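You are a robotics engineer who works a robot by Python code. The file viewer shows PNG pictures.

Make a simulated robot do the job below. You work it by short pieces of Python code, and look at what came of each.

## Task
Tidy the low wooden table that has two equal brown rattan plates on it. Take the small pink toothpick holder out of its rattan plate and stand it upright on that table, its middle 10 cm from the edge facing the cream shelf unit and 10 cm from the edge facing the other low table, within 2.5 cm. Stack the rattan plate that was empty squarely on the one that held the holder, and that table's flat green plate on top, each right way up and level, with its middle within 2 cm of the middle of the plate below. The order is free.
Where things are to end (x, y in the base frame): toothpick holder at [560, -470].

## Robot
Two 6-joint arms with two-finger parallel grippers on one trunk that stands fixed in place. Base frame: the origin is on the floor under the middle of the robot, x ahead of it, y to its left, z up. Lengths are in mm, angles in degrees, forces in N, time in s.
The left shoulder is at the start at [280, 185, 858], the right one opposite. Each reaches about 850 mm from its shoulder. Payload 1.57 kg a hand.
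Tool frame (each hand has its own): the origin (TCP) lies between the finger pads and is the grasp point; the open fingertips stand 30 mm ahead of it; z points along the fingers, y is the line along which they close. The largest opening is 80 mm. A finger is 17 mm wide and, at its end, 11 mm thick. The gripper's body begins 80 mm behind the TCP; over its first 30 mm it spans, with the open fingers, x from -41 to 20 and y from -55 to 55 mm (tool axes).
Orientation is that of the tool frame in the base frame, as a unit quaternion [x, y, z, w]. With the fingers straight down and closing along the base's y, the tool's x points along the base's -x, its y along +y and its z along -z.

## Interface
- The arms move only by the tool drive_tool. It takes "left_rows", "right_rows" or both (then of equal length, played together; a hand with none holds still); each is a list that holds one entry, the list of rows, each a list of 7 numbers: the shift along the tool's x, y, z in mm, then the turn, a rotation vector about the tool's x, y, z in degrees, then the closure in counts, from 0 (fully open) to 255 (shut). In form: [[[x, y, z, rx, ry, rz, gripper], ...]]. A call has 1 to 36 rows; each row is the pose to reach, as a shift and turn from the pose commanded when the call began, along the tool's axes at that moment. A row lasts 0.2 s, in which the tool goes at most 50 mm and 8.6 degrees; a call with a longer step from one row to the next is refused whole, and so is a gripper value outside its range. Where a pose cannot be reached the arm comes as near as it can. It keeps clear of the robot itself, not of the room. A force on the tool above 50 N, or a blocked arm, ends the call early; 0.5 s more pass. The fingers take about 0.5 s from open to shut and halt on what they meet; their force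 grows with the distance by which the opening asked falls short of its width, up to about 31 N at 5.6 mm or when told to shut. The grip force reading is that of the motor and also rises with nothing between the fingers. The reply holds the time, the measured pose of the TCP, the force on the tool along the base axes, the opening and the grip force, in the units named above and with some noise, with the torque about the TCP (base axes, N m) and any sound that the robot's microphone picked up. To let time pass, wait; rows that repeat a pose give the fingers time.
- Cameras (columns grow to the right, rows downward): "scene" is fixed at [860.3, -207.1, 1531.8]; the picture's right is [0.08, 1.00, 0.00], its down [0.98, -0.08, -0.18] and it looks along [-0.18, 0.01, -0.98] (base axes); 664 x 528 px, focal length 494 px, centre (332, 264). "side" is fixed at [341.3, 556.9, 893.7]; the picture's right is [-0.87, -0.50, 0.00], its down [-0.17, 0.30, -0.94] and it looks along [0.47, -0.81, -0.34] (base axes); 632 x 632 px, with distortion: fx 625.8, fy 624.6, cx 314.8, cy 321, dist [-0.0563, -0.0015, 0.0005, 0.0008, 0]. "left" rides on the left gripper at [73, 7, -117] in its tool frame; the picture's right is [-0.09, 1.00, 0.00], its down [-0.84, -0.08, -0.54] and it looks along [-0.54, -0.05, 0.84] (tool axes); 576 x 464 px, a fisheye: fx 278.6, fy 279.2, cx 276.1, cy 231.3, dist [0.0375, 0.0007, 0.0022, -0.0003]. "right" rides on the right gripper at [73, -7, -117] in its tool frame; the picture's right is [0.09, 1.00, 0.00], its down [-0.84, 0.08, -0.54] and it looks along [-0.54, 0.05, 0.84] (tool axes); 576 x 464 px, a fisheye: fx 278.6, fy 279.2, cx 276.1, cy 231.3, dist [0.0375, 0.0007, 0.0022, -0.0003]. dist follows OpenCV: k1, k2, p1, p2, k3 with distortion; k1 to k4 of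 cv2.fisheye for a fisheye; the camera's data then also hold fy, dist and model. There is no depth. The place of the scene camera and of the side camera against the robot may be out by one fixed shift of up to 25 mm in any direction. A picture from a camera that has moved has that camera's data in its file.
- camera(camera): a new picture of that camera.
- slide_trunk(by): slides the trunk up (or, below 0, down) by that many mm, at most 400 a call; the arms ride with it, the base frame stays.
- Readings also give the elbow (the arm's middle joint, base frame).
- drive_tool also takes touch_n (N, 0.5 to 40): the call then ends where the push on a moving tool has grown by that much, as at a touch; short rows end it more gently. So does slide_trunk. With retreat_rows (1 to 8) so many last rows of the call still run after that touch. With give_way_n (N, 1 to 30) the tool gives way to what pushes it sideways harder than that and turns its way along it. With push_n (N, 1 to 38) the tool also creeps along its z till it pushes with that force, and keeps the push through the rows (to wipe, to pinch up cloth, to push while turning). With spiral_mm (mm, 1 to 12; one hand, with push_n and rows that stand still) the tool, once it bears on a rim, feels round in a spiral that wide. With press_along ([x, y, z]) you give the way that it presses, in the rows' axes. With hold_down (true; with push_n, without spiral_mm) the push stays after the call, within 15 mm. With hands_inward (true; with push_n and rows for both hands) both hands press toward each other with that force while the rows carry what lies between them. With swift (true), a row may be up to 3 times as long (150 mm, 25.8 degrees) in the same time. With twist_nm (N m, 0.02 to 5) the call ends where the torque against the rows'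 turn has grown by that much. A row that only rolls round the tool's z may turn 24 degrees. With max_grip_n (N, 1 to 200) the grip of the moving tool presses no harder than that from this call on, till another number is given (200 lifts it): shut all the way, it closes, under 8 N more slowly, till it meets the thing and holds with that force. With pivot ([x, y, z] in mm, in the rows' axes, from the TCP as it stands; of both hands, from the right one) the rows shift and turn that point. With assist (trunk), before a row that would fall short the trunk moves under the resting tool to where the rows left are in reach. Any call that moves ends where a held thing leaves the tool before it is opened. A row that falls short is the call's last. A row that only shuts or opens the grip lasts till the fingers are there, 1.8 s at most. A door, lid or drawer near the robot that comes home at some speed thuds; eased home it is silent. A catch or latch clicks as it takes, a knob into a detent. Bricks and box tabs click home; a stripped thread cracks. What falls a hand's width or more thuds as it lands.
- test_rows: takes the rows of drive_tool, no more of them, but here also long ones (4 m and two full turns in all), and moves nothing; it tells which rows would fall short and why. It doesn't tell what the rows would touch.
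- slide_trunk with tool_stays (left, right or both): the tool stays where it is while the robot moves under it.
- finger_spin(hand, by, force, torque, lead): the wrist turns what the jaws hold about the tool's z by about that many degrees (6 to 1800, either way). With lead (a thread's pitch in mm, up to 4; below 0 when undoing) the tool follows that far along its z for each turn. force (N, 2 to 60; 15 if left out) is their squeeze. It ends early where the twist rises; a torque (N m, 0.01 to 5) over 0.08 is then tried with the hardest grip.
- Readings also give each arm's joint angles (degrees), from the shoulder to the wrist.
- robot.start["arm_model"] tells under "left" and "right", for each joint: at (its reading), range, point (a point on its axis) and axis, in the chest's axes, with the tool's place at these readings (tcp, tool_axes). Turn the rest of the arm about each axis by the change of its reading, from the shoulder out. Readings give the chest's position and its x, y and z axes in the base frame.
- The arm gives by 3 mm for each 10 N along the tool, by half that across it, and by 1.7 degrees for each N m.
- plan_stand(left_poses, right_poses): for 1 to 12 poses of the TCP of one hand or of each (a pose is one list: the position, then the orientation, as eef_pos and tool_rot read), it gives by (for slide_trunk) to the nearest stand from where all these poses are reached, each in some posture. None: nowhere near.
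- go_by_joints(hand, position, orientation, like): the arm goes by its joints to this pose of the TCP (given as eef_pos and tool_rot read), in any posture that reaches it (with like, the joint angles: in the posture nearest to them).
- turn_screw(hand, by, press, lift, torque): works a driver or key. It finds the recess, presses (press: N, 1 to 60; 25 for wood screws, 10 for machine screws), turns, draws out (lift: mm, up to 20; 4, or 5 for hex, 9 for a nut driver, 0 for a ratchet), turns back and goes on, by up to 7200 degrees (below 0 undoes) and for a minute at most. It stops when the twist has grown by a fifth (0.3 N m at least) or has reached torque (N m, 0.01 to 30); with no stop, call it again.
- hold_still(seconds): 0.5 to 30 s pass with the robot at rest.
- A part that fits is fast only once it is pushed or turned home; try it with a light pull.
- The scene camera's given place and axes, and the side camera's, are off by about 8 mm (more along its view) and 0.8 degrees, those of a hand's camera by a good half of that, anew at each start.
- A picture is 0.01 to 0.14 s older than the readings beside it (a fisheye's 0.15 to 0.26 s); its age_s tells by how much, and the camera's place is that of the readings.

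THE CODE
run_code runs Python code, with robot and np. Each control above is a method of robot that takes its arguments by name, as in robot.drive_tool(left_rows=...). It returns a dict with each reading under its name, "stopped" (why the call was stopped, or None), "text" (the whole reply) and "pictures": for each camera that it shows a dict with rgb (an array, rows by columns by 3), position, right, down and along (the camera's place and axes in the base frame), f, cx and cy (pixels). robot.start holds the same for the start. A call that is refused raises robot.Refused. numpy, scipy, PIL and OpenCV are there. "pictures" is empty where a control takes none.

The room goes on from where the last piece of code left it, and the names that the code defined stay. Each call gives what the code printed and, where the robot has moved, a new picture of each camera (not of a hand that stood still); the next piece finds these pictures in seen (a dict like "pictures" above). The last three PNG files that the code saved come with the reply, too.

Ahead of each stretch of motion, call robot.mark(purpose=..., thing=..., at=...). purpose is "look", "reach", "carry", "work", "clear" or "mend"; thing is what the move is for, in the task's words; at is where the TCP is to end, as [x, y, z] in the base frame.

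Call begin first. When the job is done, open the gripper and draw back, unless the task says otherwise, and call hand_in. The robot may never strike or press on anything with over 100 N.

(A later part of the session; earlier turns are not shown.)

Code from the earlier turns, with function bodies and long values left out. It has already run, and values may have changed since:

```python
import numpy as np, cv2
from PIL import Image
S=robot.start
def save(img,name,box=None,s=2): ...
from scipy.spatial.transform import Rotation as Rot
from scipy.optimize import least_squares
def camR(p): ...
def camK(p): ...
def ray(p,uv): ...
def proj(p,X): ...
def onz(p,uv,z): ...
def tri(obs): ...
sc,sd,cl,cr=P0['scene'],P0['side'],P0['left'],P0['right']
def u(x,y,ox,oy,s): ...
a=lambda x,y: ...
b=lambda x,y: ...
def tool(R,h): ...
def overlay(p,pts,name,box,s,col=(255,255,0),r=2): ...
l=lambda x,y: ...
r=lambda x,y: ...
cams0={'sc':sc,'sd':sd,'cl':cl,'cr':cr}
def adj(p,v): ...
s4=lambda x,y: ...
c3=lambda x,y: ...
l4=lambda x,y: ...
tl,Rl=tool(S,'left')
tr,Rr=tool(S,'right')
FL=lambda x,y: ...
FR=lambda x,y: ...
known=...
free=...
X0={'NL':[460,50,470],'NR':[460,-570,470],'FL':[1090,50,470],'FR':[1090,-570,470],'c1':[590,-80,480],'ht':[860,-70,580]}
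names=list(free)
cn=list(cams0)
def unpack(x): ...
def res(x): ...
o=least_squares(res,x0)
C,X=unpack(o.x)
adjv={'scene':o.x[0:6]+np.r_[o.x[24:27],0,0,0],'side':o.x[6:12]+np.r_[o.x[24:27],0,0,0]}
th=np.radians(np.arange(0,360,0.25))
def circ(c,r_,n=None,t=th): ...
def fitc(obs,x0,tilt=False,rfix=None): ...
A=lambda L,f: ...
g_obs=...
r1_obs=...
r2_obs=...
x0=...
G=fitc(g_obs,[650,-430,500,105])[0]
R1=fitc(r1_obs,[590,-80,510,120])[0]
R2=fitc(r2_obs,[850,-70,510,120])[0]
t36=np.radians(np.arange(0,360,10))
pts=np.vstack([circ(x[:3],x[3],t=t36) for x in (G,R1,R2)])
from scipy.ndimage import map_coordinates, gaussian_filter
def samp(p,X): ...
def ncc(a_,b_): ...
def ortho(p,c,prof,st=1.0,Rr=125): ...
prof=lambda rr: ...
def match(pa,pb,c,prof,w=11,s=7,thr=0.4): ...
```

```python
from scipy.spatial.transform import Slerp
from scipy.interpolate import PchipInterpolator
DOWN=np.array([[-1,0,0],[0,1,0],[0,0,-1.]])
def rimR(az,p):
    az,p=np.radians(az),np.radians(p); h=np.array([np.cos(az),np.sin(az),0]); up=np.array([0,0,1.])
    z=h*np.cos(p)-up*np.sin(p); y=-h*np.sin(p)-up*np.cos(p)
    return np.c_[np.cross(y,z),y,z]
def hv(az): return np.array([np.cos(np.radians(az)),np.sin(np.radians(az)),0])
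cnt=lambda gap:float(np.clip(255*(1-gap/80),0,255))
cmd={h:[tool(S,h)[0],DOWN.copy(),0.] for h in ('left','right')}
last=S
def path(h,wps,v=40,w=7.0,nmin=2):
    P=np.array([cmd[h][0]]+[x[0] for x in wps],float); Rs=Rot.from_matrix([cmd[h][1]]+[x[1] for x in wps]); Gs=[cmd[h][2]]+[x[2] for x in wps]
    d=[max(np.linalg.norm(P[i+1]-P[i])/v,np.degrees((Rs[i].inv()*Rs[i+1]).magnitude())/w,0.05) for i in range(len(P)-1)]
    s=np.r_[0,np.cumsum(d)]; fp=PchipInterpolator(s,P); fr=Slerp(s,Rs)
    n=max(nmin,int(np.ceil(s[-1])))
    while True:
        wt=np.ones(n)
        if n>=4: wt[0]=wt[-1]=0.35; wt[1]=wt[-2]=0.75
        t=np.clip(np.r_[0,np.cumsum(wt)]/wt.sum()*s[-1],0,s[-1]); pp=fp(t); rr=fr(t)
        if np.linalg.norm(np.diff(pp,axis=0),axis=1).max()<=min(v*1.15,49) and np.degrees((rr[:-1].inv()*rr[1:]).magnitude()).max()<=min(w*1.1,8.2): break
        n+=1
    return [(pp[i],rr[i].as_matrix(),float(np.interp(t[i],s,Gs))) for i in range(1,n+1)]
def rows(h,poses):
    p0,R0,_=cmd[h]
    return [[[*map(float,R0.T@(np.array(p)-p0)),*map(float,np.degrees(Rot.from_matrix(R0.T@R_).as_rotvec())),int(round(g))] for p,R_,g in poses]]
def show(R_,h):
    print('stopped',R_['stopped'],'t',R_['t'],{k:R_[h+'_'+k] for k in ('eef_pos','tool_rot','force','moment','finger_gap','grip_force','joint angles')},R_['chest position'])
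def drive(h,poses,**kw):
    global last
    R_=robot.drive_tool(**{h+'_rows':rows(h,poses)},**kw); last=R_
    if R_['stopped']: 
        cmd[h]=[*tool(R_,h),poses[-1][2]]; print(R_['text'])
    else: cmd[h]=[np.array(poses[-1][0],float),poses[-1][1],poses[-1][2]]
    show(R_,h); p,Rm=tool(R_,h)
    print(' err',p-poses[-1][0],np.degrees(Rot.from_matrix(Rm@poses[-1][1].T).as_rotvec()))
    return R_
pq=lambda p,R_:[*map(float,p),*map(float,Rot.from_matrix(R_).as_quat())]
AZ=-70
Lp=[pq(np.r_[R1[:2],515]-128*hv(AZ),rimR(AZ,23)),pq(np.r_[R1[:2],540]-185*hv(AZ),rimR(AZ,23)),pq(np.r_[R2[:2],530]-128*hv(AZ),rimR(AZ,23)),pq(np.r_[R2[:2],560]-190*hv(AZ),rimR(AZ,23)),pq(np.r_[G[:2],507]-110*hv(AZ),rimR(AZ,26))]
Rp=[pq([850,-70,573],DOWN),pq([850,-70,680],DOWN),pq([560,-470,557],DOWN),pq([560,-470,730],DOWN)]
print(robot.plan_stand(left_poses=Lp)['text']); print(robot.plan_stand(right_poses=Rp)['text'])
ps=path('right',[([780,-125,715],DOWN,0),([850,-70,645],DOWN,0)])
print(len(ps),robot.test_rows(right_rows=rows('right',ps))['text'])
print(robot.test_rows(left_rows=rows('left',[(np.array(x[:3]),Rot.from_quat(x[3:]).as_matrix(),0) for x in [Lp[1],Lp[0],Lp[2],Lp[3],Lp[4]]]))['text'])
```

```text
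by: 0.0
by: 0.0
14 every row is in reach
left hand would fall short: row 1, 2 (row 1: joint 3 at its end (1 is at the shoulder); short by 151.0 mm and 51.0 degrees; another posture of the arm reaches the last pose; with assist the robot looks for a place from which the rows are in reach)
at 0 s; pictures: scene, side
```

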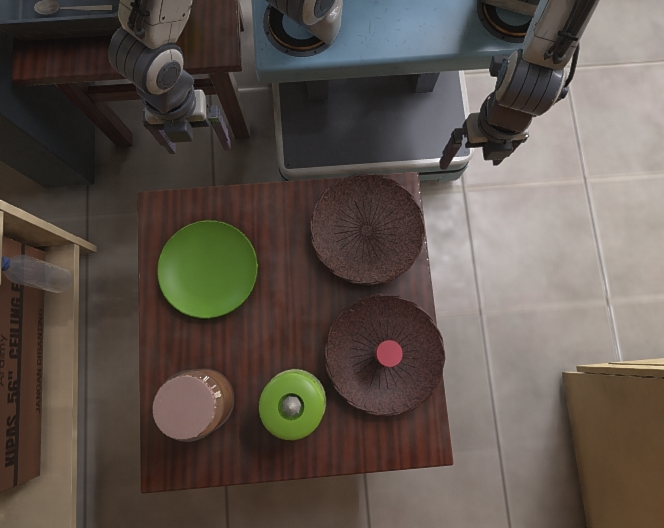

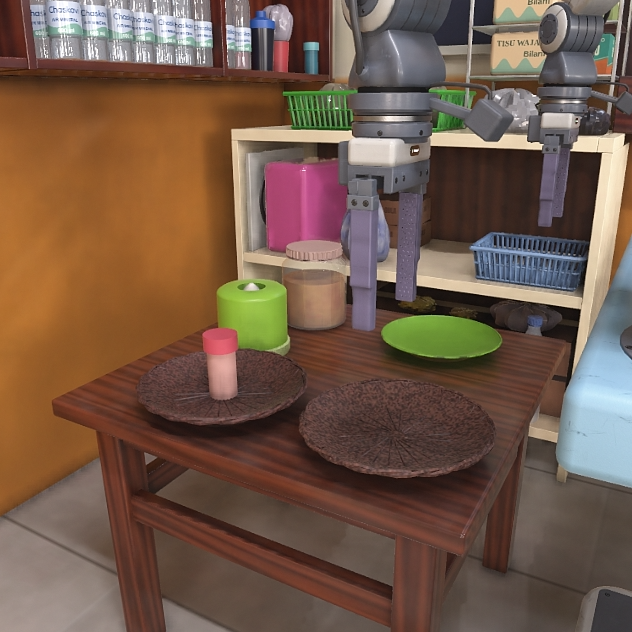

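```python
AM=S['arm_model']; chest=np.array(S['chest position'])
def fk(h,q):
    m=AM[h]; Rm=np.eye(3); t=np.zeros(3); pts=[]
    for i in range(7):
        ax=np.array(m['axis'][i]); p=np.array(m['point'][i]); pts.append(Rm@p+t+chest)
        if not ax.any(): continue
        Ri=Rot.from_rotvec(ax*np.radians(q[i]-m['at'][i])).as_matrix()
        t=Rm@(p-Ri@p)+t; Rm=Rm@Ri
    return Rm@m['tcp']+t+chest,Rm@np.array(m['tool_axes']).T,np.array(pts)
def ik(h,p,R_,q0):
    def f(q):
        a_,b_,_=fk(h,q); return np.r_[a_-p,200*Rot.from_matrix(b_@R_.T).as_rotvec(),1e-3*(q-q0)]
    o=least_squares(f,np.array(q0,float)); return o.x,np.linalg.norm(o.fun[:6])
def trace(h,ps,q=None,every=2):
    q=np.array(last[h+'_joint angles'] if q is None else q)
    for i,(p,R_,g) in enumerate(ps):
        q,e=ik(h,p,R_,q)
        if i%every==0 or i==len(ps)-1:
            pts=fk(h,q)[2]; print(i,np.round(p),q.round(),round(e,1),'elb',pts[3].round(),'wr',pts[5].round())
    return q
for AZ in (-70,-85):
    pre=np.r_[R1[:2],540]-180*hv(AZ)
    ps=path('left',[(pre,rimR(AZ,23),cnt(34))]); q=trace('left',ps)
    print(robot.test_rows(left_rows=rows('left',ps))['text'])
    trace('left',[(np.r_[R1[:2],515]-128*hv(AZ),rimR(AZ,23),0),(np.r_[720,-75,570]-128*hv(AZ),rimR(AZ,23),0),(np.r_[R2[:2],530]-128*hv(-70),rimR(-70,23),0),(np.r_[R2[:2],560]-190*hv(-70),rimR(-70,23),0),([660,-50,600],rimR(-70,23),0),(np.r_[G[:2],507]-110*hv(-70),rimR(-70,26),0)],q,1)
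```

```text
0 [536.  83. 734.] [-20.   7.   0. 138.   4.  33.  17.] 0.0 elb [ 353.  158. 1180.] wr [534.  93. 959.]
2 [535.  84. 695.] [-10.  13.  -0. 146.  44.  21. -27.] 0.0 elb [ 386.  166. 1171.] wr [522. 143. 912.]
4 [533.  86. 652.] [  3.  27.  -0. 151.  98.  30. -92.] 0.0 elb [ 459.  193. 1136.] wr [505. 195. 847.]
6 [531.  87. 608.] [  15.   47.   -0.  150.  108.   47. -117.] 0.0 elb [ 536.  251. 1057.] wr [487. 238. 768.]
8 [529.  88. 564.] [  25.   68.   -0.  142.  101.   60. -125.] 0.0 elb [568. 318. 951.] wr [467. 271. 680.]
10 [528.  89. 540.] [  29.   78.    0.  135.   95.   66. -125.] 0.0 elb [567. 345. 893.] wr [457. 283. 628.]
left hand would fall short: row 4, 5, 6, 7, 8, 9, 10, 11 (row 4: joint 3 at its end (1 is at the shoulder); short by 14.0 mm and 5.0 degrees; another posture of the arm reaches the last pose; with assist the robot looks for a place from which the rows are in reach)
0 [545.  40. 515.] [  14.   83.    0.  131.  108.   74. -125.] 0.0 elb [600. 267. 866.] wr [475. 234. 603.]
1 [676.  45. 570.] [ 10.  68.   0. 117. 102.  68. -95.] 0.0 elb [593. 238. 951.] wr [605. 240. 658.]
2 [806.  50. 530.] [  8.  80.   0.  81.  94.  64. -69.] 0.0 elb [607. 228. 882.] wr [735. 245. 618.]
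3 [785. 109. 560.] [ 15.  74.   0.  88.  87.  67. -70.] 0.0 elb [594. 271. 914.] wr [714. 303. 648.]
4 [660 -50 600] [ -7.  62.   0. 124. 119.  70. -96.] 0.0 elb [584. 145. 981.] wr [589. 145. 688.]
5 [ 610. -314.  507.] [-50.  79.   0.  94. 158.  57. -87.] 0.0 elb [492. -67. 889.] wr [ 540. -124.  606.]
0 [538.  84. 734.] [-20.   8.   0. 138.   4.  33.  16.] 0.0 elb [ 355.  158. 1180.] wr [538.  94. 959.]
2 [545.  87. 695.] [ -8.  15.  -0. 142.  38.  25. -26.] 0.0 elb [ 398.  167. 1167.] wr [542. 146. 912.]
4 [553.  90. 652.] [  4.  29.  -0. 143.  76.  31. -75.] 0.0 elb [ 469.  197. 1130.] wr [546. 202. 847.]
6 [561.  93. 608.] [ 14.  46.  -0. 138.  84.  44. -96.] 0.0 elb [ 534.  247. 1062.] wr [550. 251. 769.]
8 [569.  97. 564.] [  21.   64.   -0.  127.   80.   57. -102.] 0.0 elb [570. 296. 973.] wr [554. 289. 680.]
10 [574.  99. 540.] [  24.   73.   -0.  119.   77.   64. -102.] 0.0 elb [578. 315. 920.] wr [555. 305. 628.]
every row is in reach
0 [578.  47. 515.] [  14.   78.   -0.  117.   88.   66. -106.] 0.0 elb [599. 263. 894.] wr [560. 253. 603.]
1 [709.  53. 570.] [ 10.  70.  -0.  97.  80.  69. -77.] 0.0 elb [596. 242. 935.] wr [691. 259. 658.]
2 [806.  50. 530.] [  8.  80.  -0.  81.  94.  64. -69.] 0.0 elb [607. 228. 882.] wr [735. 245. 618.]
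3 [785. 109. 560.] [ 15.  74.  -0.  88.  87.  67. -70.] 0.0 elb [594. 271. 914.] wr [714. 303. 648.]
4 [660 -50 600] [ -7.  62.  -0. 124. 119.  70. -96.] 0.0 elb [584. 145. 981.] wr [589. 145. 688.]
5 [ 610. -314.  507.] [-50.  79.  -0.  94. 158.  57. -87.] 0.0 elb [492. -67. 889.] wr [ 540. -124.  606.]
at 0 s; pictures: scene, side
```

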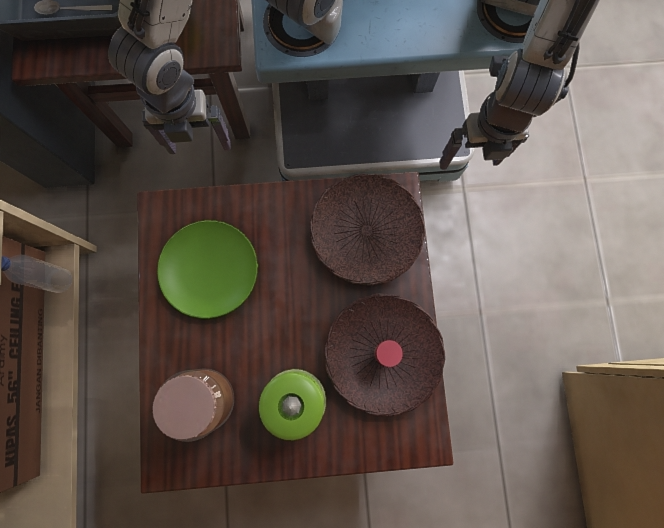

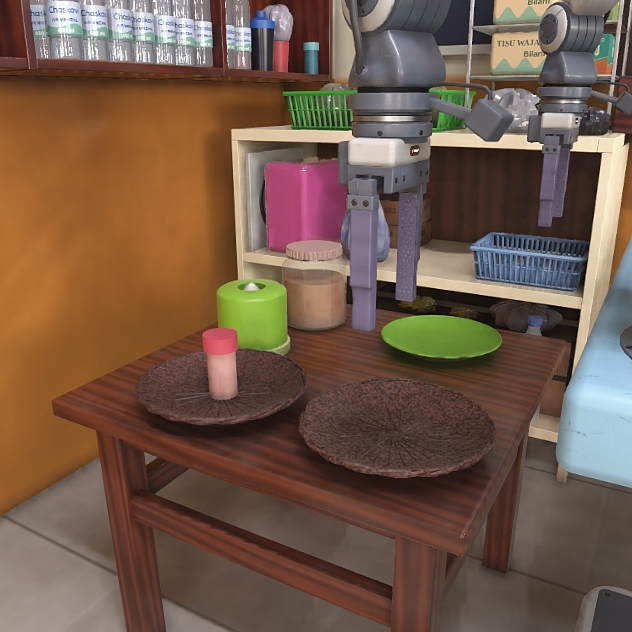

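```python
print('cabinet corner',tri([(C['sc'],(563,372)),(C['cl'],(406,207)),(C['cr'],r(1068,503))]))
robot.mark(purpose='reach',thing='toothpick holder',at=[850,-70,573])
ps=path('right',[([780,-125,705],DOWN,0),([850,-70,635],DOWN,0)])
R_=drive('right',ps)
```

```text
cabinet corner (array([931.3, 497. ,  72.4]), [14.5, 17.8, 15.7])
stopped None t 3.5 {'eef_pos': [846.7, -67.6, 638.4], 'tool_rot': [0.0, 1.0, 0.0, 0.0], 'force': [0.1, -0.2, 0.8], 'moment': [0.02, 0.03, -0.02], 'finger_gap': 80.2, 'grip_force': 0.1, 'joint angles': [-11.7, 62.5, 0.0, 57.2, 0.0, 60.4, 11.7]} [280.2, -0.2, 858.7]
 err [-3.3  2.4  3.4] [0. 0. 0.]
at 3 s; pictures: scene, right, side
```

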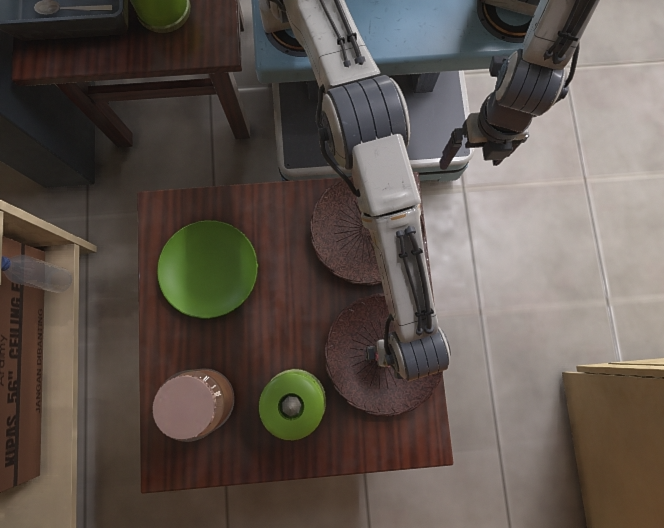

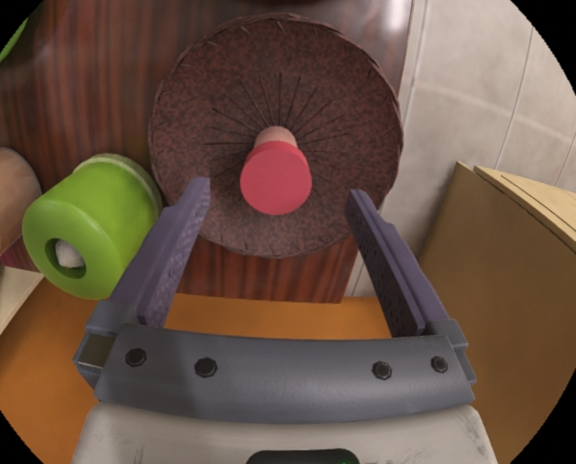

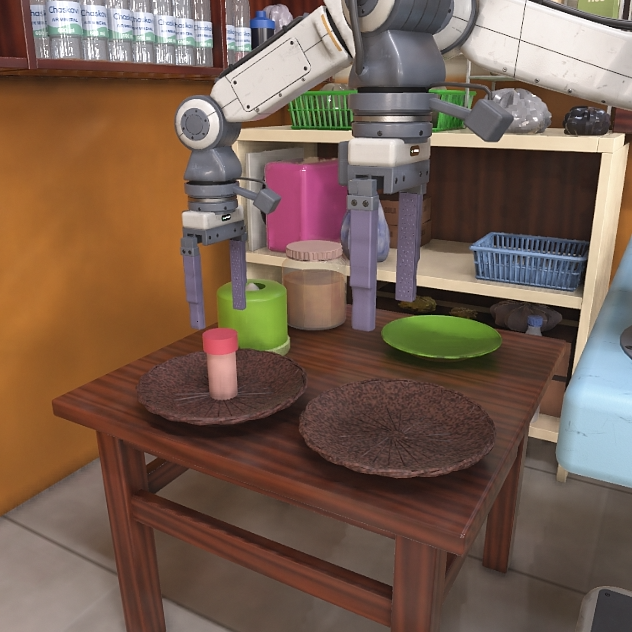

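```python
hadj={}
for h,i in (('left',2),('right',3)):
    v=o.x[6*i:6*i+6]; hadj[h]=(DOWN.T@v[:3],DOWN.T@v[3:])
def cam(name,p=None):
    if p is None: p=robot.camera(camera=name)['pictures'][name]
    if name in adjv: return adj(p,adjv[name])
    Rm=cmd[name][1]; return adj(p,np.r_[Rm@hadj[name][0],Rm@hadj[name][1]])
print(fk('right',last['right_joint angles'])[0], last['left_eef_pos'])
for i in range(5):
    R_=robot.camera(camera='right'); p=R_['pictures']['right']; print(p['position']-DOWN@[73,-7,-117],R_.get('right_eef_pos'),R_.get('left_eef_pos'))
print(R_['text'])
p=cam('right',p); cr2=p
overlay(p,np.vstack([circ([850,-70,581],25,t=t36),circ(R2[:3],120,t=t36)]),'a.png',(130,0,430,280),3)
print('cabinet corner',tri([(C['sc'],(563,372)),(C['cl'],(406,207)),(p,(457,162))]),tri([(C['sc'],(563,372)),(C['cl'],(406,207))]))
```

```text
[846.3  -67.85 640.55] [536.7, 83.0, 741.2]
[847.2 -67.7 638.7] None None
[847.2 -67.7 638.7] None None
[847.2 -67.7 638.7] None None
[847.2 -67.7 638.7] None None
[847.2 -67.7 638.7] None None
taken
cabinet corner (array([951.2, 522.9,   0.6]), [2.5, 1.5, 2.9]) (array([948.4, 520.8,   7.4]), [0.1, 0.1])
at 3 s; pictures: a.png
```

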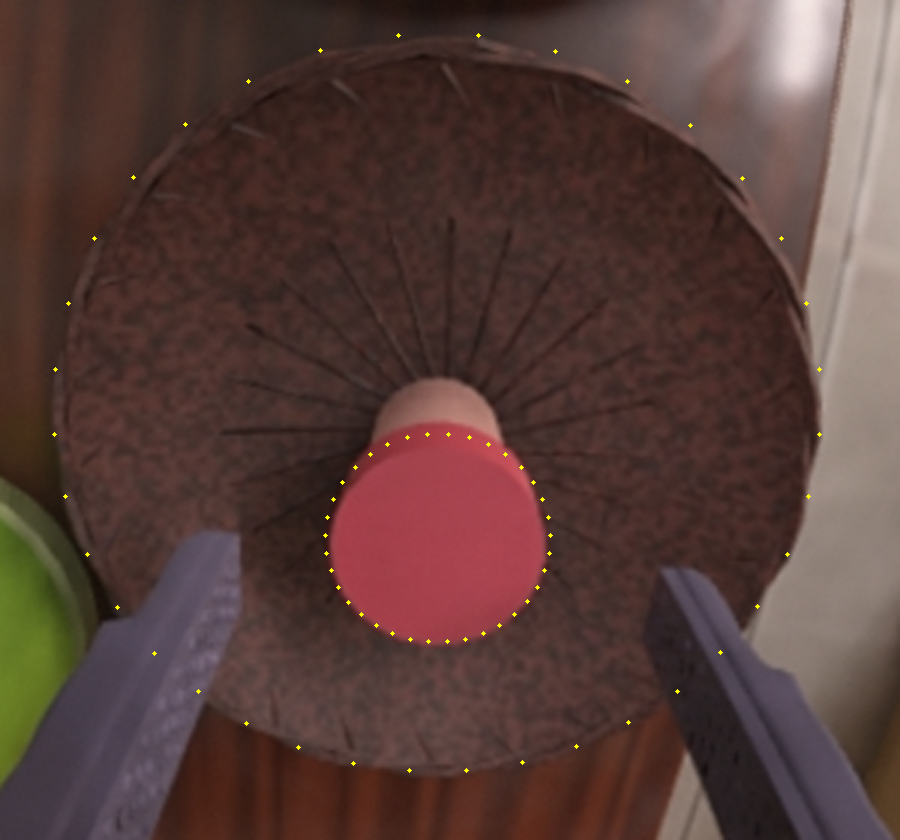

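```python
def rebase(h): cmd[h][0]=tool(last,h)[0]
rebase('right')
ps=path('right',[([851,-70,568],DOWN,cnt(70))],v=22)
ps+=[(ps[-1][0],DOWN,255)]
R_=drive('right',ps,max_grip_n=15)
```

```text
stopped None t 6.0 {'eef_pos': [852.7, -71.3, 567.7], 'tool_rot': [0.0, 1.0, 0.0, 0.0], 'force': [0.6, 0.2, -0.2], 'moment': [-0.01, 0.02, 0.01], 'finger_gap': 47.0, 'grip_force': 14.4, 'joint angles': [-11.3, 71.6, 0.0, 52.7, 0.0, 55.8, 11.3]} [280.2, -0.2, 858.6]
 err [ 1.7 -1.3 -0.3] [0. 0. 0.]
at 6 s; pictures: scene, right, side
```

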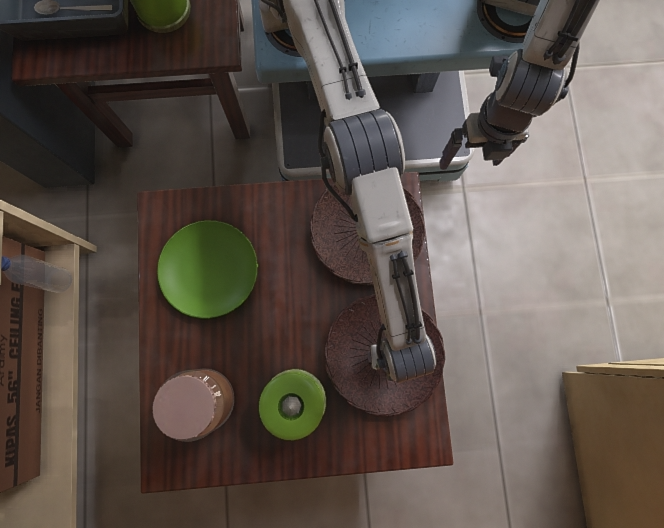

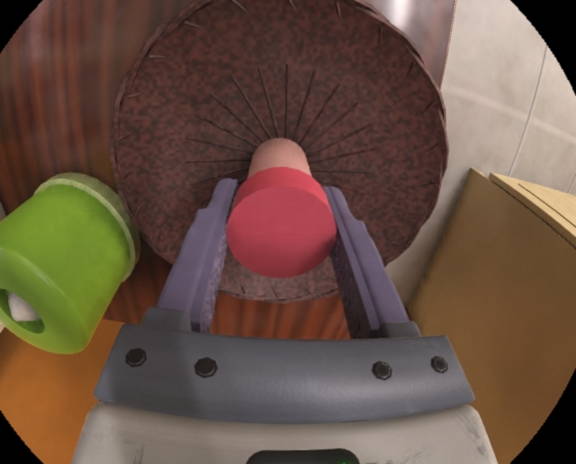

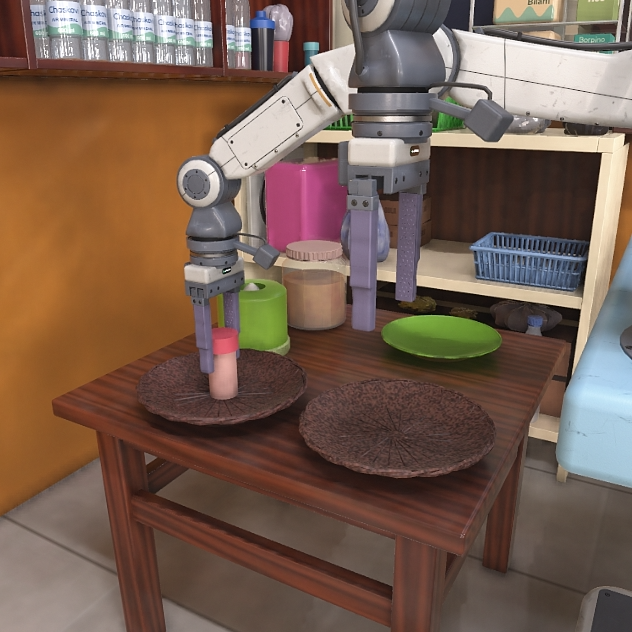

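```python
robot.mark(purpose='carry',thing='toothpick holder',at=[560,-470,680])
rebase('right')
ps=path('right',[([850,-72,625],DOWN,255),([760,-165,675],DOWN,255),([560,-470,680],DOWN,255)],v=38)
R_=drive('right',ps)
```

```text
t: 9.3
left_eef_pos: [536.7, 82.9, 741.2]
left_tool_rot: [-0.001, 1.0, 0.001, 0.0]
left_force: [0.0, -0.7, 0.8]
left_moment: [-0.01, -0.01, 0.0]
left_finger_gap: 80.0
left_grip_force: 0.2
left_joint angles: [-21.5, 7.0, 0.0, 136.5, 0.0, 36.5, 21.5]
left_elbow: [348.5, 159.4, 1180.0]
right_eef_pos: [651.9, -314.3, 678.8]
right_tool_rot: [-0.001, 1.0, -0.001, 0.001]
right_force: [-0.1, -0.4, 0.7]
right_moment: [-0.02, 0.0, -0.03]
right_finger_gap: 17.8
right_grip_force: 0.0
right_joint angles: [19.0, 30.7, 0.0, 114.6, -0.2, 34.6, -18.9]
right_elbow: [468.8, -250.8, 1123.1]
right joints allow a turn about the tool's z of: [190.0, -150.0]
trunk travel left (down, up): [-453.0, 537.0]
chest position: [280.2, -0.3, 858.7]
chest axes: [[1.0, -0.0001, -0.0001], [0.0001, 1.0, 0.0], [0.0001, 0.0, 1.0]]
heard: thud
stopped in row 13 (right hand): the held thing left the tool; the commanded pose is now the measured one
stopped stopped in row 13 (right hand): the held thing left the tool; the commanded pose is now the measured one t 9.3 {'eef_pos': [651.9, -314.3, 678.8], 'tool_rot': [-0.001, 1.0, -0.001, 0.001], 'force': [-0.1, -0.4, 0.7], 'moment': [-0.02, 0.0, -0.03], 'finger_gap': 17.8, 'grip_force': 0.0, 'joint angles': [19.0, 30.7, 0.0, 114.6, -0.2, 34.6, -18.9]} [280.2, -0.3, 858.7]
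 err [ 91.9 155.7  -1.2] [-0.11 -0.11  0.11]
at 10 s; pictures: scene, right, side
```

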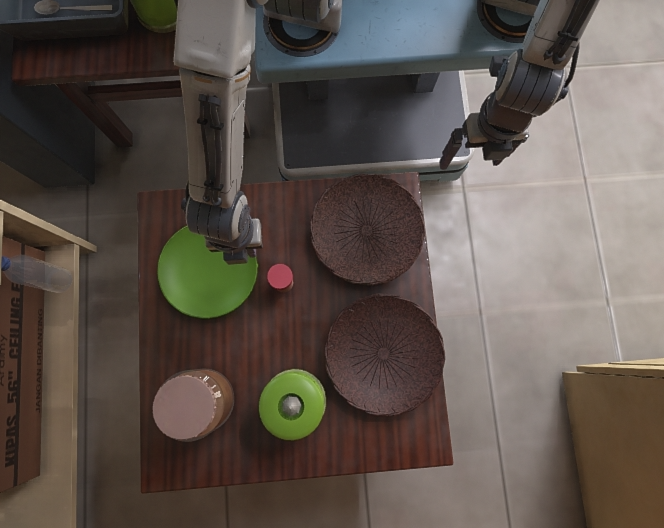

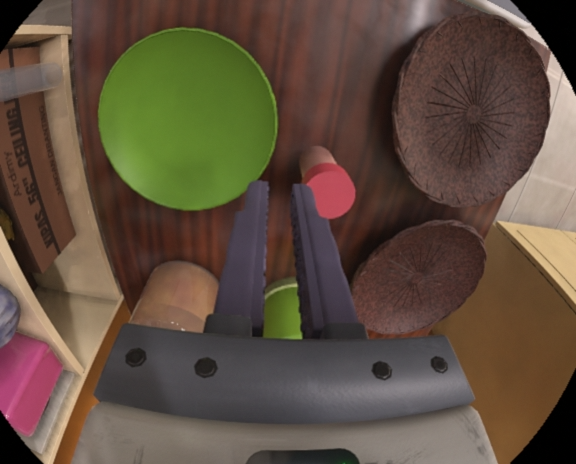

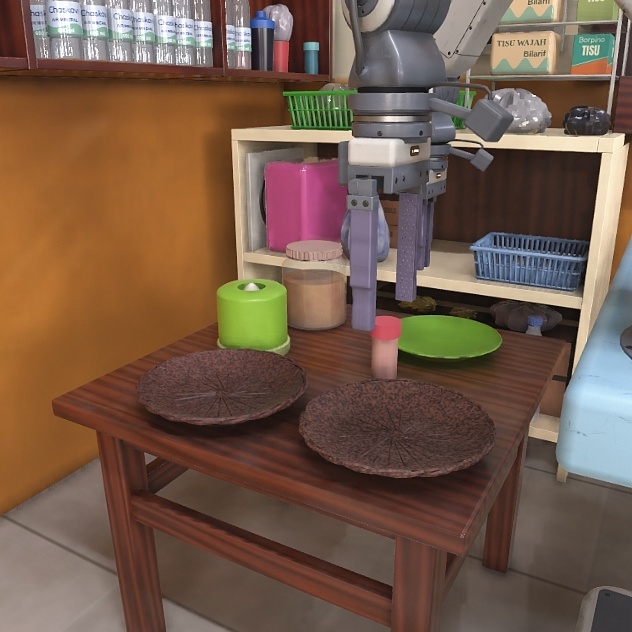

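```python
c_sc,c_sd,c_r=cam('scene'),cam('side'),cam('right')
save(c_r['rgb'],'a.png',(260,120,380,240),7)
save(c_sd['rgb'],'b.png',(345,300,435,390),9)
save(c_sc['rgb'],'c.png',(250,247,310,307),12)
```

```text
at 10 s; pictures: a.png, b.png, c.png
```

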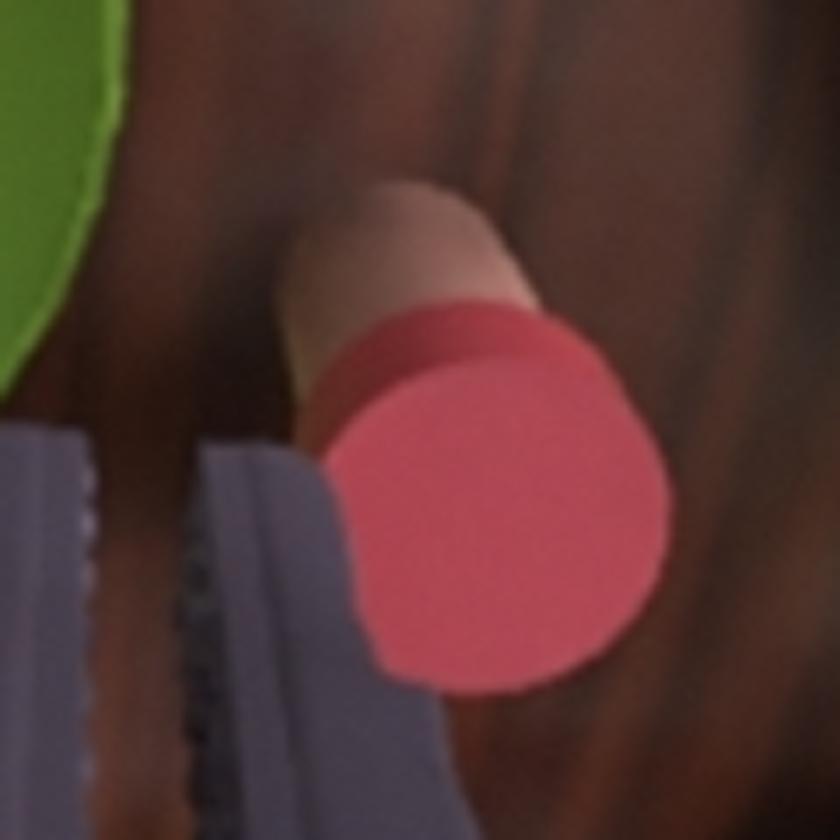

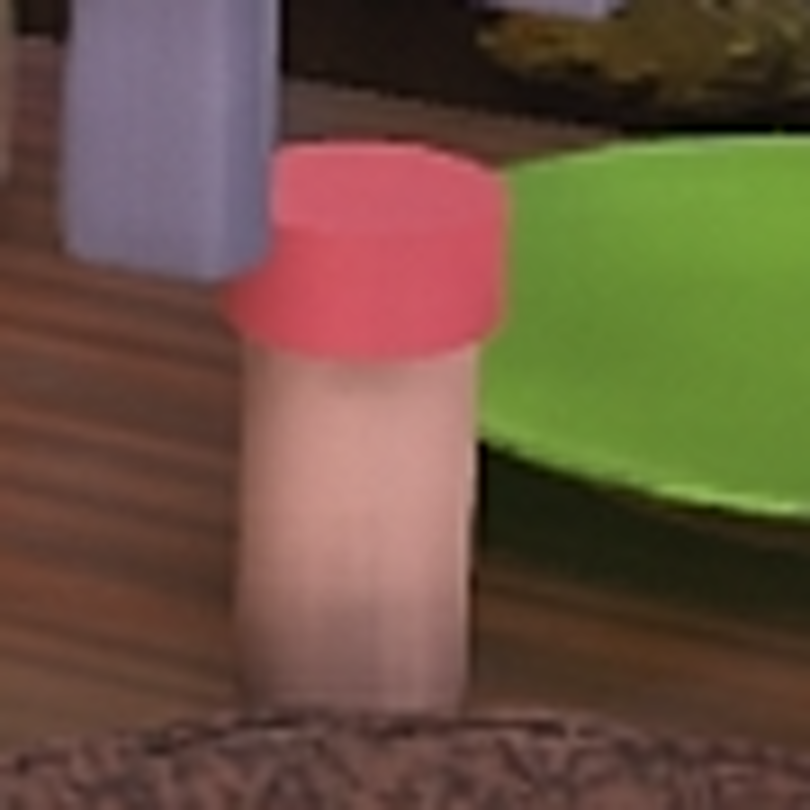

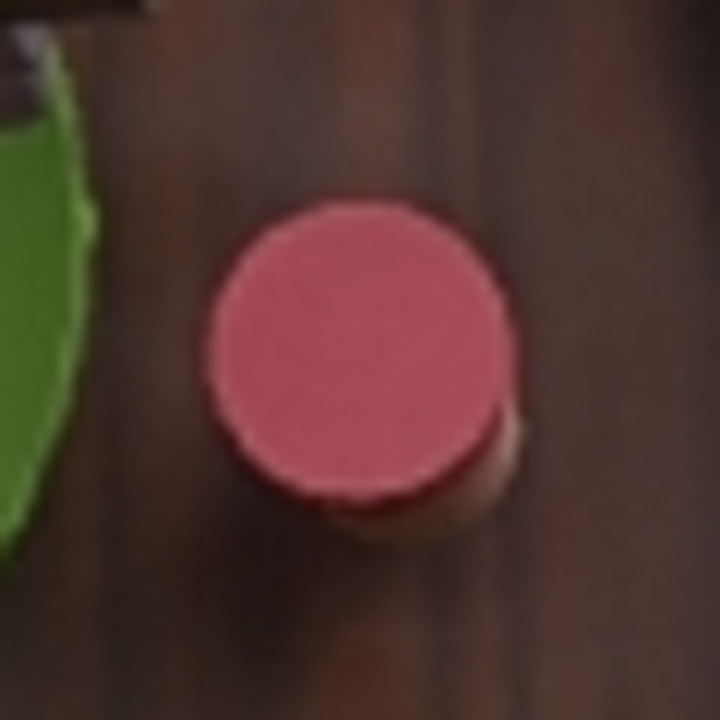

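```python
ob=[(c_r,A([(500,358),(670,510),(480,695),(390,388),(620,400),(620,635),(330,455)],lambda x,y:u(x,y,260,120,7))),
(c_sd,A([(370,143),(510,190),(370,236),(460,157),(460,226),(290,226)],lambda x,y:u(x,y,345,300,9))),
(c_sc,A([(362,198),(207,350),(516,350),(358,500),(252,243),(470,243),(252,455),(466,453)],lambda x,y:u(x,y,250,247,12)))]
H,e=fitc(ob,[680,-265,566,24]);print(H,e)
print(fitc(ob[:1],H,rfix=24),fitc(ob[1:],H))
# first grip: cap top outline in the hand picture
pg=dict(c_r); pg['position']=c_r['position']-tool(last,'right')[0]+[852.7,-71.3,567.7]
print(fitc([(pg,[(227,230),(336,229),(281,276),(281,187),(243,263),(320,262)])],[852,-71,581,24],rfix=24))
pts=np.vstack([circ(x[:3],x[3],t=t36) for x in (G,R1,R2)])
overlay(c_sc,pts,'b.png',(120,160,480,510),3,r=1)
overlay(c_r,pts,'a.png',(80,0,576,340),2,r=1)
```

```text
[ 686.14 -264.56  569.77   24.03] 0.3723647371004532
(array([ 686.41, -264.19,  568.91,   24.  ]), np.float64(0.17812175540363498)) (array([ 686.22, -264.91,  569.64,   24.23]), np.float64(0.4086109698553356))
(array([853.03, -70.17, 578.76,  24.  ]), np.float64(0.5336704893315127))
at 10 s; pictures: b.png, a.png
```

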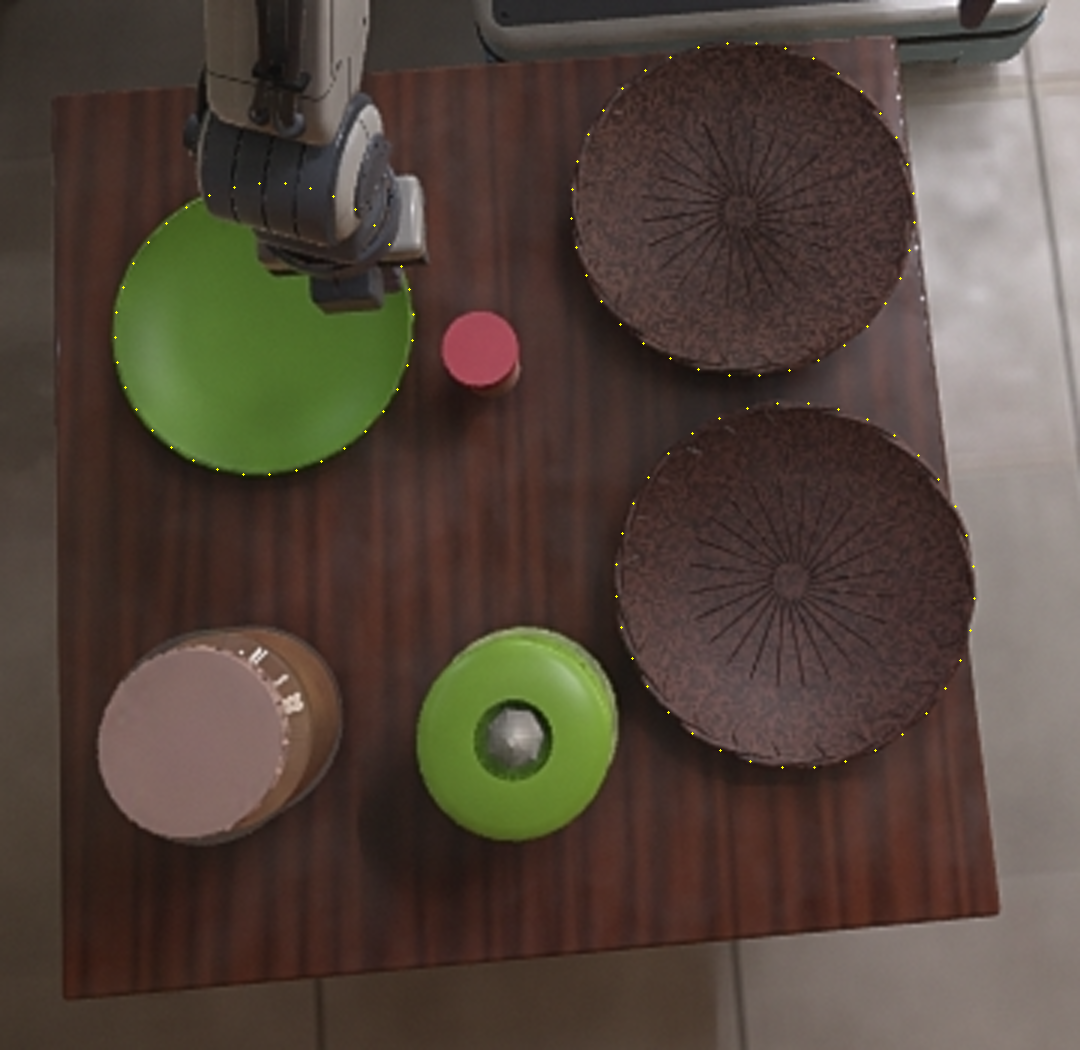

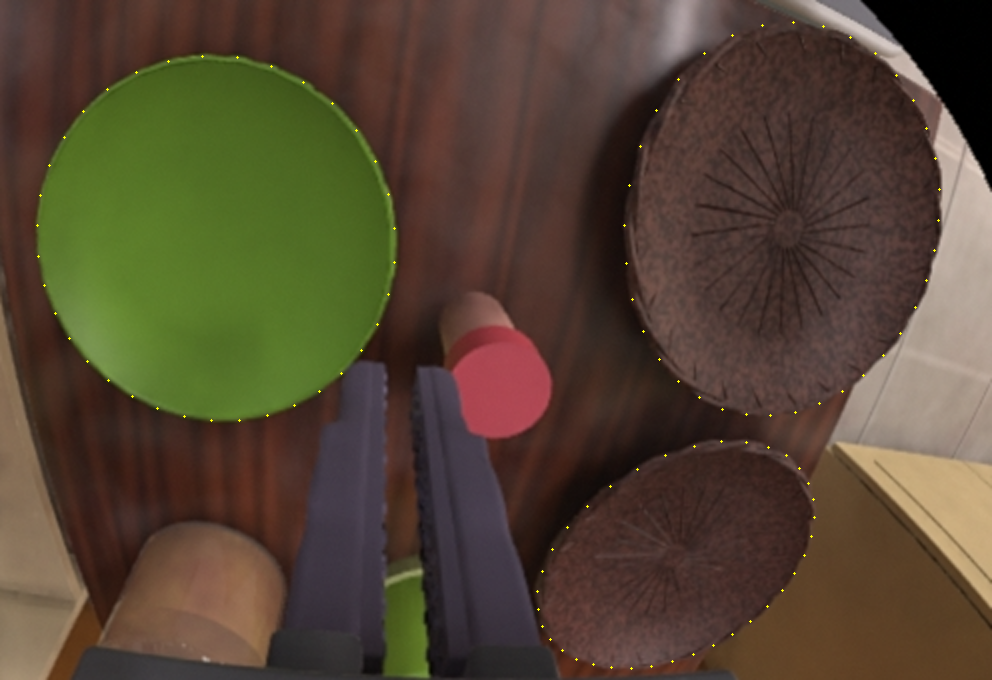

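```python
robot.mark(purpose='mend',thing='toothpick holder',at=[686,-265,553])
rebase('right'); cmd['right'][2]=cnt(18)
ps=path('right',[([684,-267,630],DOWN,0),([686,-264.8,600],DOWN,0),([686,-264.8,553],DOWN,cnt(72))],v=24)
ps+=[(ps[-1][0],DOWN,255)]
R_=drive('right',ps,max_grip_n=30)
```

```text
stopped None t 12.8 {'eef_pos': [688.0, -263.9, 553.5], 'tool_rot': [0.0, 1.0, -0.002, -0.001], 'force': [-0.1, 0.7, 0.0], 'moment': [0.03, 0.01, 0.03], 'finger_gap': 46.7, 'grip_force': 31.2, 'joint angles': [10.7, 51.0, 0.0, 108.0, -0.7, 21.1, -10.1]} [280.2, -0.2, 858.7]
 err [2.  0.9 0.5] [-0.23  0.11  0.  ]
at 13 s; pictures: scene, right, side
```

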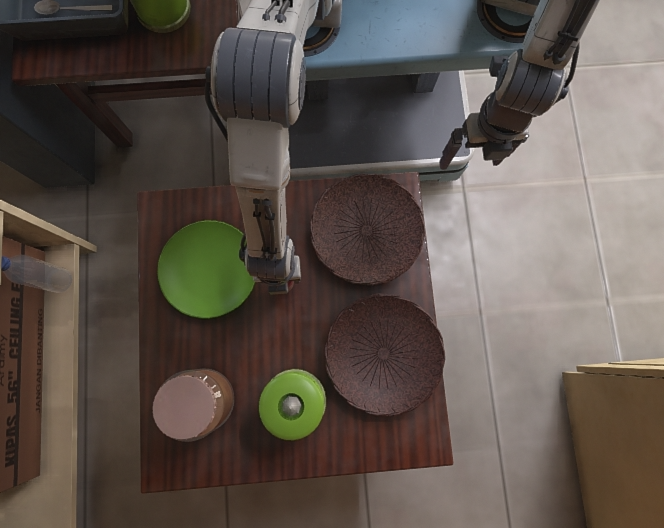

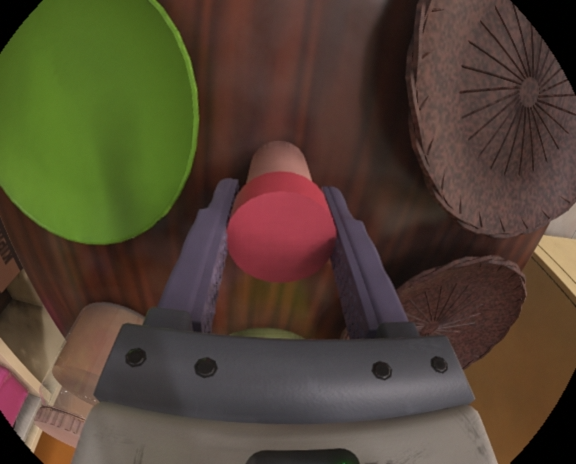

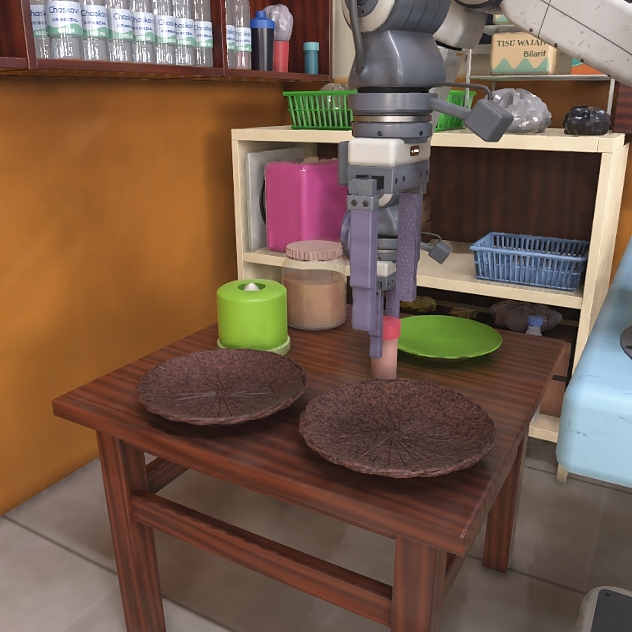

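```python
cr3=c_r; cr4=cam('right'); zgrip=553.5
robot.mark(purpose='carry',thing='toothpick holder',at=[530,-486,605])
ps=path('right',[([680,-268,600],DOWN,255),([585,-335,618],DOWN,255),([530,-486,605],DOWN,255)],v=26)
R_=drive('right',ps)
```

```text
stopped None t 16.5 {'eef_pos': [528.7, -486.1, 603.8], 'tool_rot': [0.0, 1.0, -0.002, -0.001], 'force': [0.6, 0.3, -0.9], 'moment': [0.03, 0.01, -0.01], 'finger_gap': 46.7, 'grip_force': 30.9, 'joint angles': [50.2, 41.0, 0.0, 115.8, -0.6, 23.2, -49.6]} [280.2, -0.3, 858.6]
 err [-1.3 -0.1 -1.2] [-0.23  0.11  0.  ]
at 17 s; pictures: scene, right, side
```

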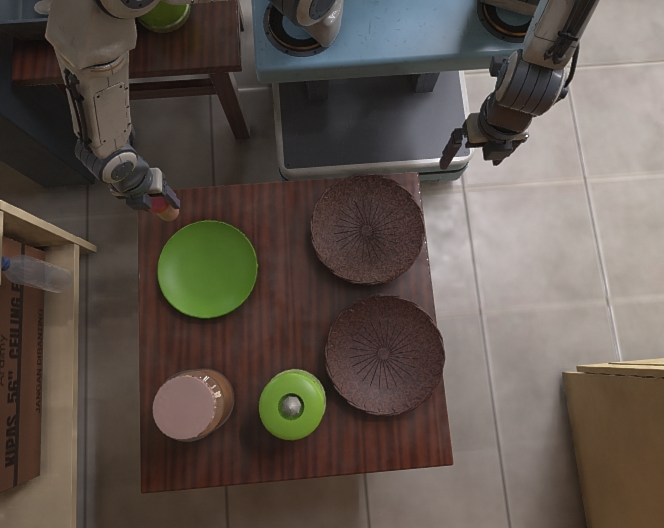

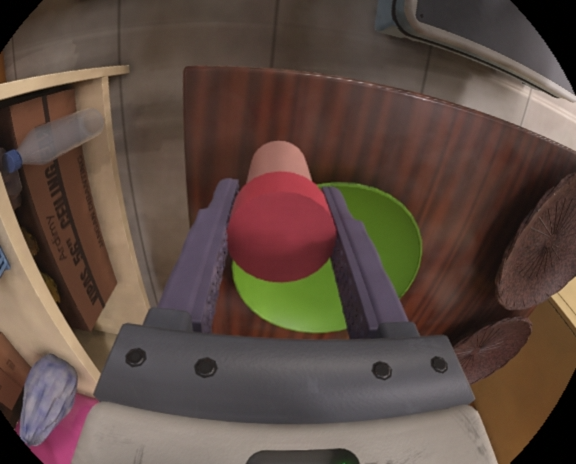

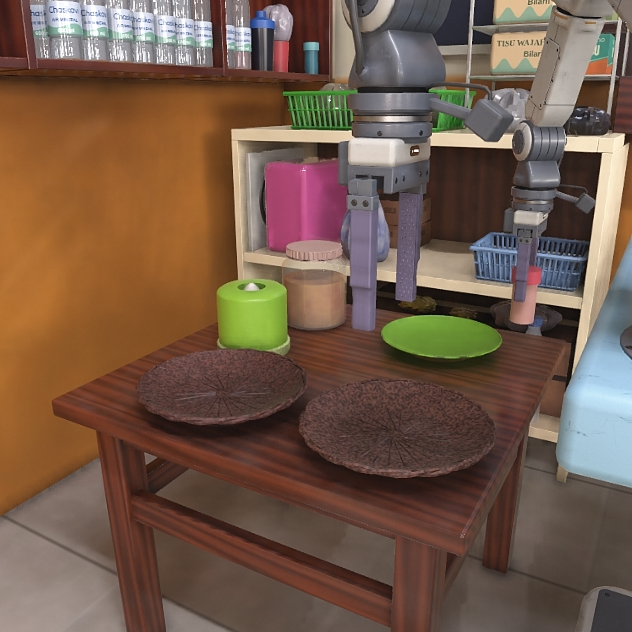

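```python
cr5=cam('right')
AZ=-85
robot.mark(purpose='reach',thing='empty rattan plate',at=[*map(float,(np.r_[R1[:2],513]-126*hv(AZ)).round())])
rebase('left')
pre=np.r_[R1[:2],536]-172*hv(AZ)
ps=path('left',[(pre,rimR(AZ,23),cnt(32))],w=6.5)
t_=robot.test_rows(left_rows=rows('left',ps))['text']; print(t_)
if 'every row' in t_: R_=drive('left',ps)
```

```text
every row is in reach
stopped None t 19.7 {'eef_pos': [574.5, 92.2, 537.2], 'tool_rot': [-0.036, 0.834, -0.55, 0.024], 'force': [-0.8, -1.7, 1.3], 'moment': [-0.01, 0.01, 0.01], 'finger_gap': 31.1, 'grip_force': 0.0, 'joint angles': [22.2, 73.4, 0.0, 118.6, 78.1, 63.9, -102.7]} [280.2, -0.2, 858.6]
 err [0.25 1.38 1.2 ] [ 0.19 -0.01 -0.04]
at 20 s; pictures: scene, left, side
```

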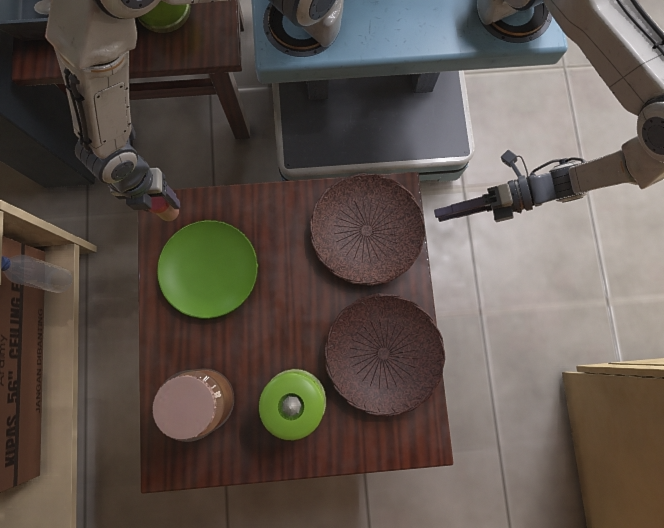

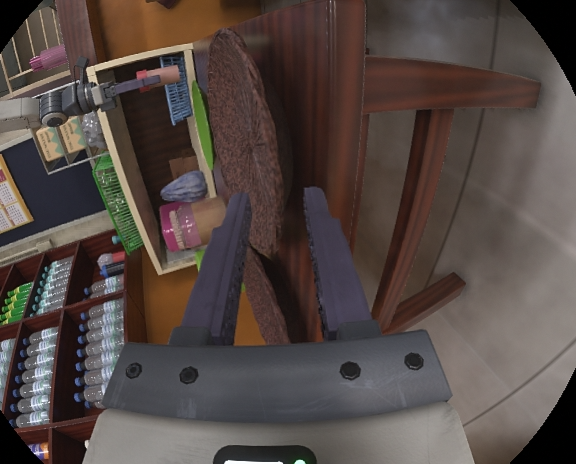

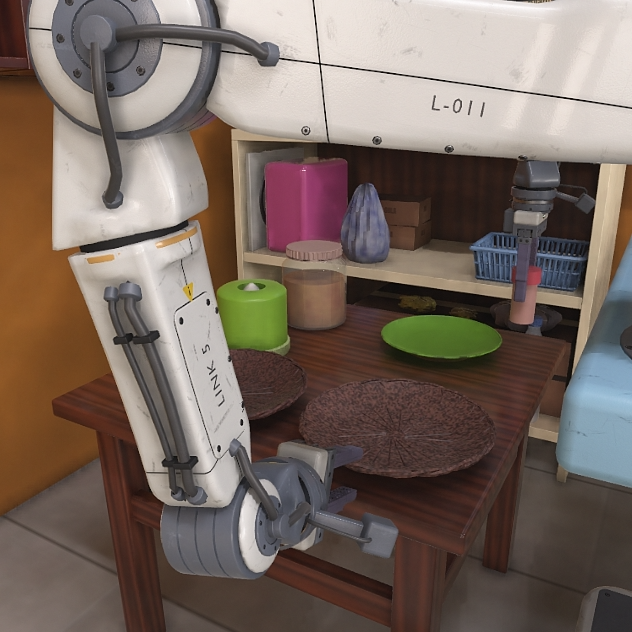

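```python
def avgcam(n,k=4):
    L=[cam(n) for _ in range(k)]; p=dict(L[-1]); p['rgb']=np.mean([x['rgb'] for x in L],0).round().astype('u1'); return p
def view(p,target,fov,name,pts=None,size=(1100,600),gam=0.65):
    z=np.array(target,float)-p['position']; z/=np.linalg.norm(z); x=np.cross(z,[0,0,1.]); x/=np.linalg.norm(x); y=np.cross(z,x)
    f=size[0]/2/np.tan(np.radians(fov/2)); q={'position':p['position'],'right':x,'down':y,'along':z,'f':f,'cx':size[0]/2,'cy':size[1]/2}
    U,V=np.meshgrid(np.arange(size[0]),np.arange(size[1]))
    D=((U-q['cx'])/f)[...,None]*x+((V-q['cy'])/f)[...,None]*y+z
    m=proj(p,p['position']+100*D.reshape(-1,3)).reshape(size[1],size[0],2).astype('f4')
    img=cv2.remap(np.ascontiguousarray(p['rgb']),m[...,0],m[...,1],cv2.INTER_CUBIC); img=(255*(img/255.)**gam).astype('u1')
    if pts is not None:
        for w in proj(q,pts):
            if np.all(np.abs(w)<5000): cv2.circle(img,(int(round(w[0])),int(round(w[1]))),1,(255,255,0),-1)
    Image.fromarray(img).save(name); return q
cl2=avgcam('left')
edge=np.array([[x,47.5,475] for x in range(460,1080,20)]+[[460,y,475] for y in range(-570,50,20)])
pts=np.vstack([circ(x[:3],x[3],t=t36) for x in (G,R1,R2)]+[edge])
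v1=view(cl2,[580,-60,500],65,'a.png',pts)
v2=view(cl2,[647,-417,495],28,'b.png',pts,size=(1100,400))
v3=view(cr5,[589,-100,495],45,'c.png',pts)
```

```text
at 20 s; pictures: a.png, b.png, c.png
```

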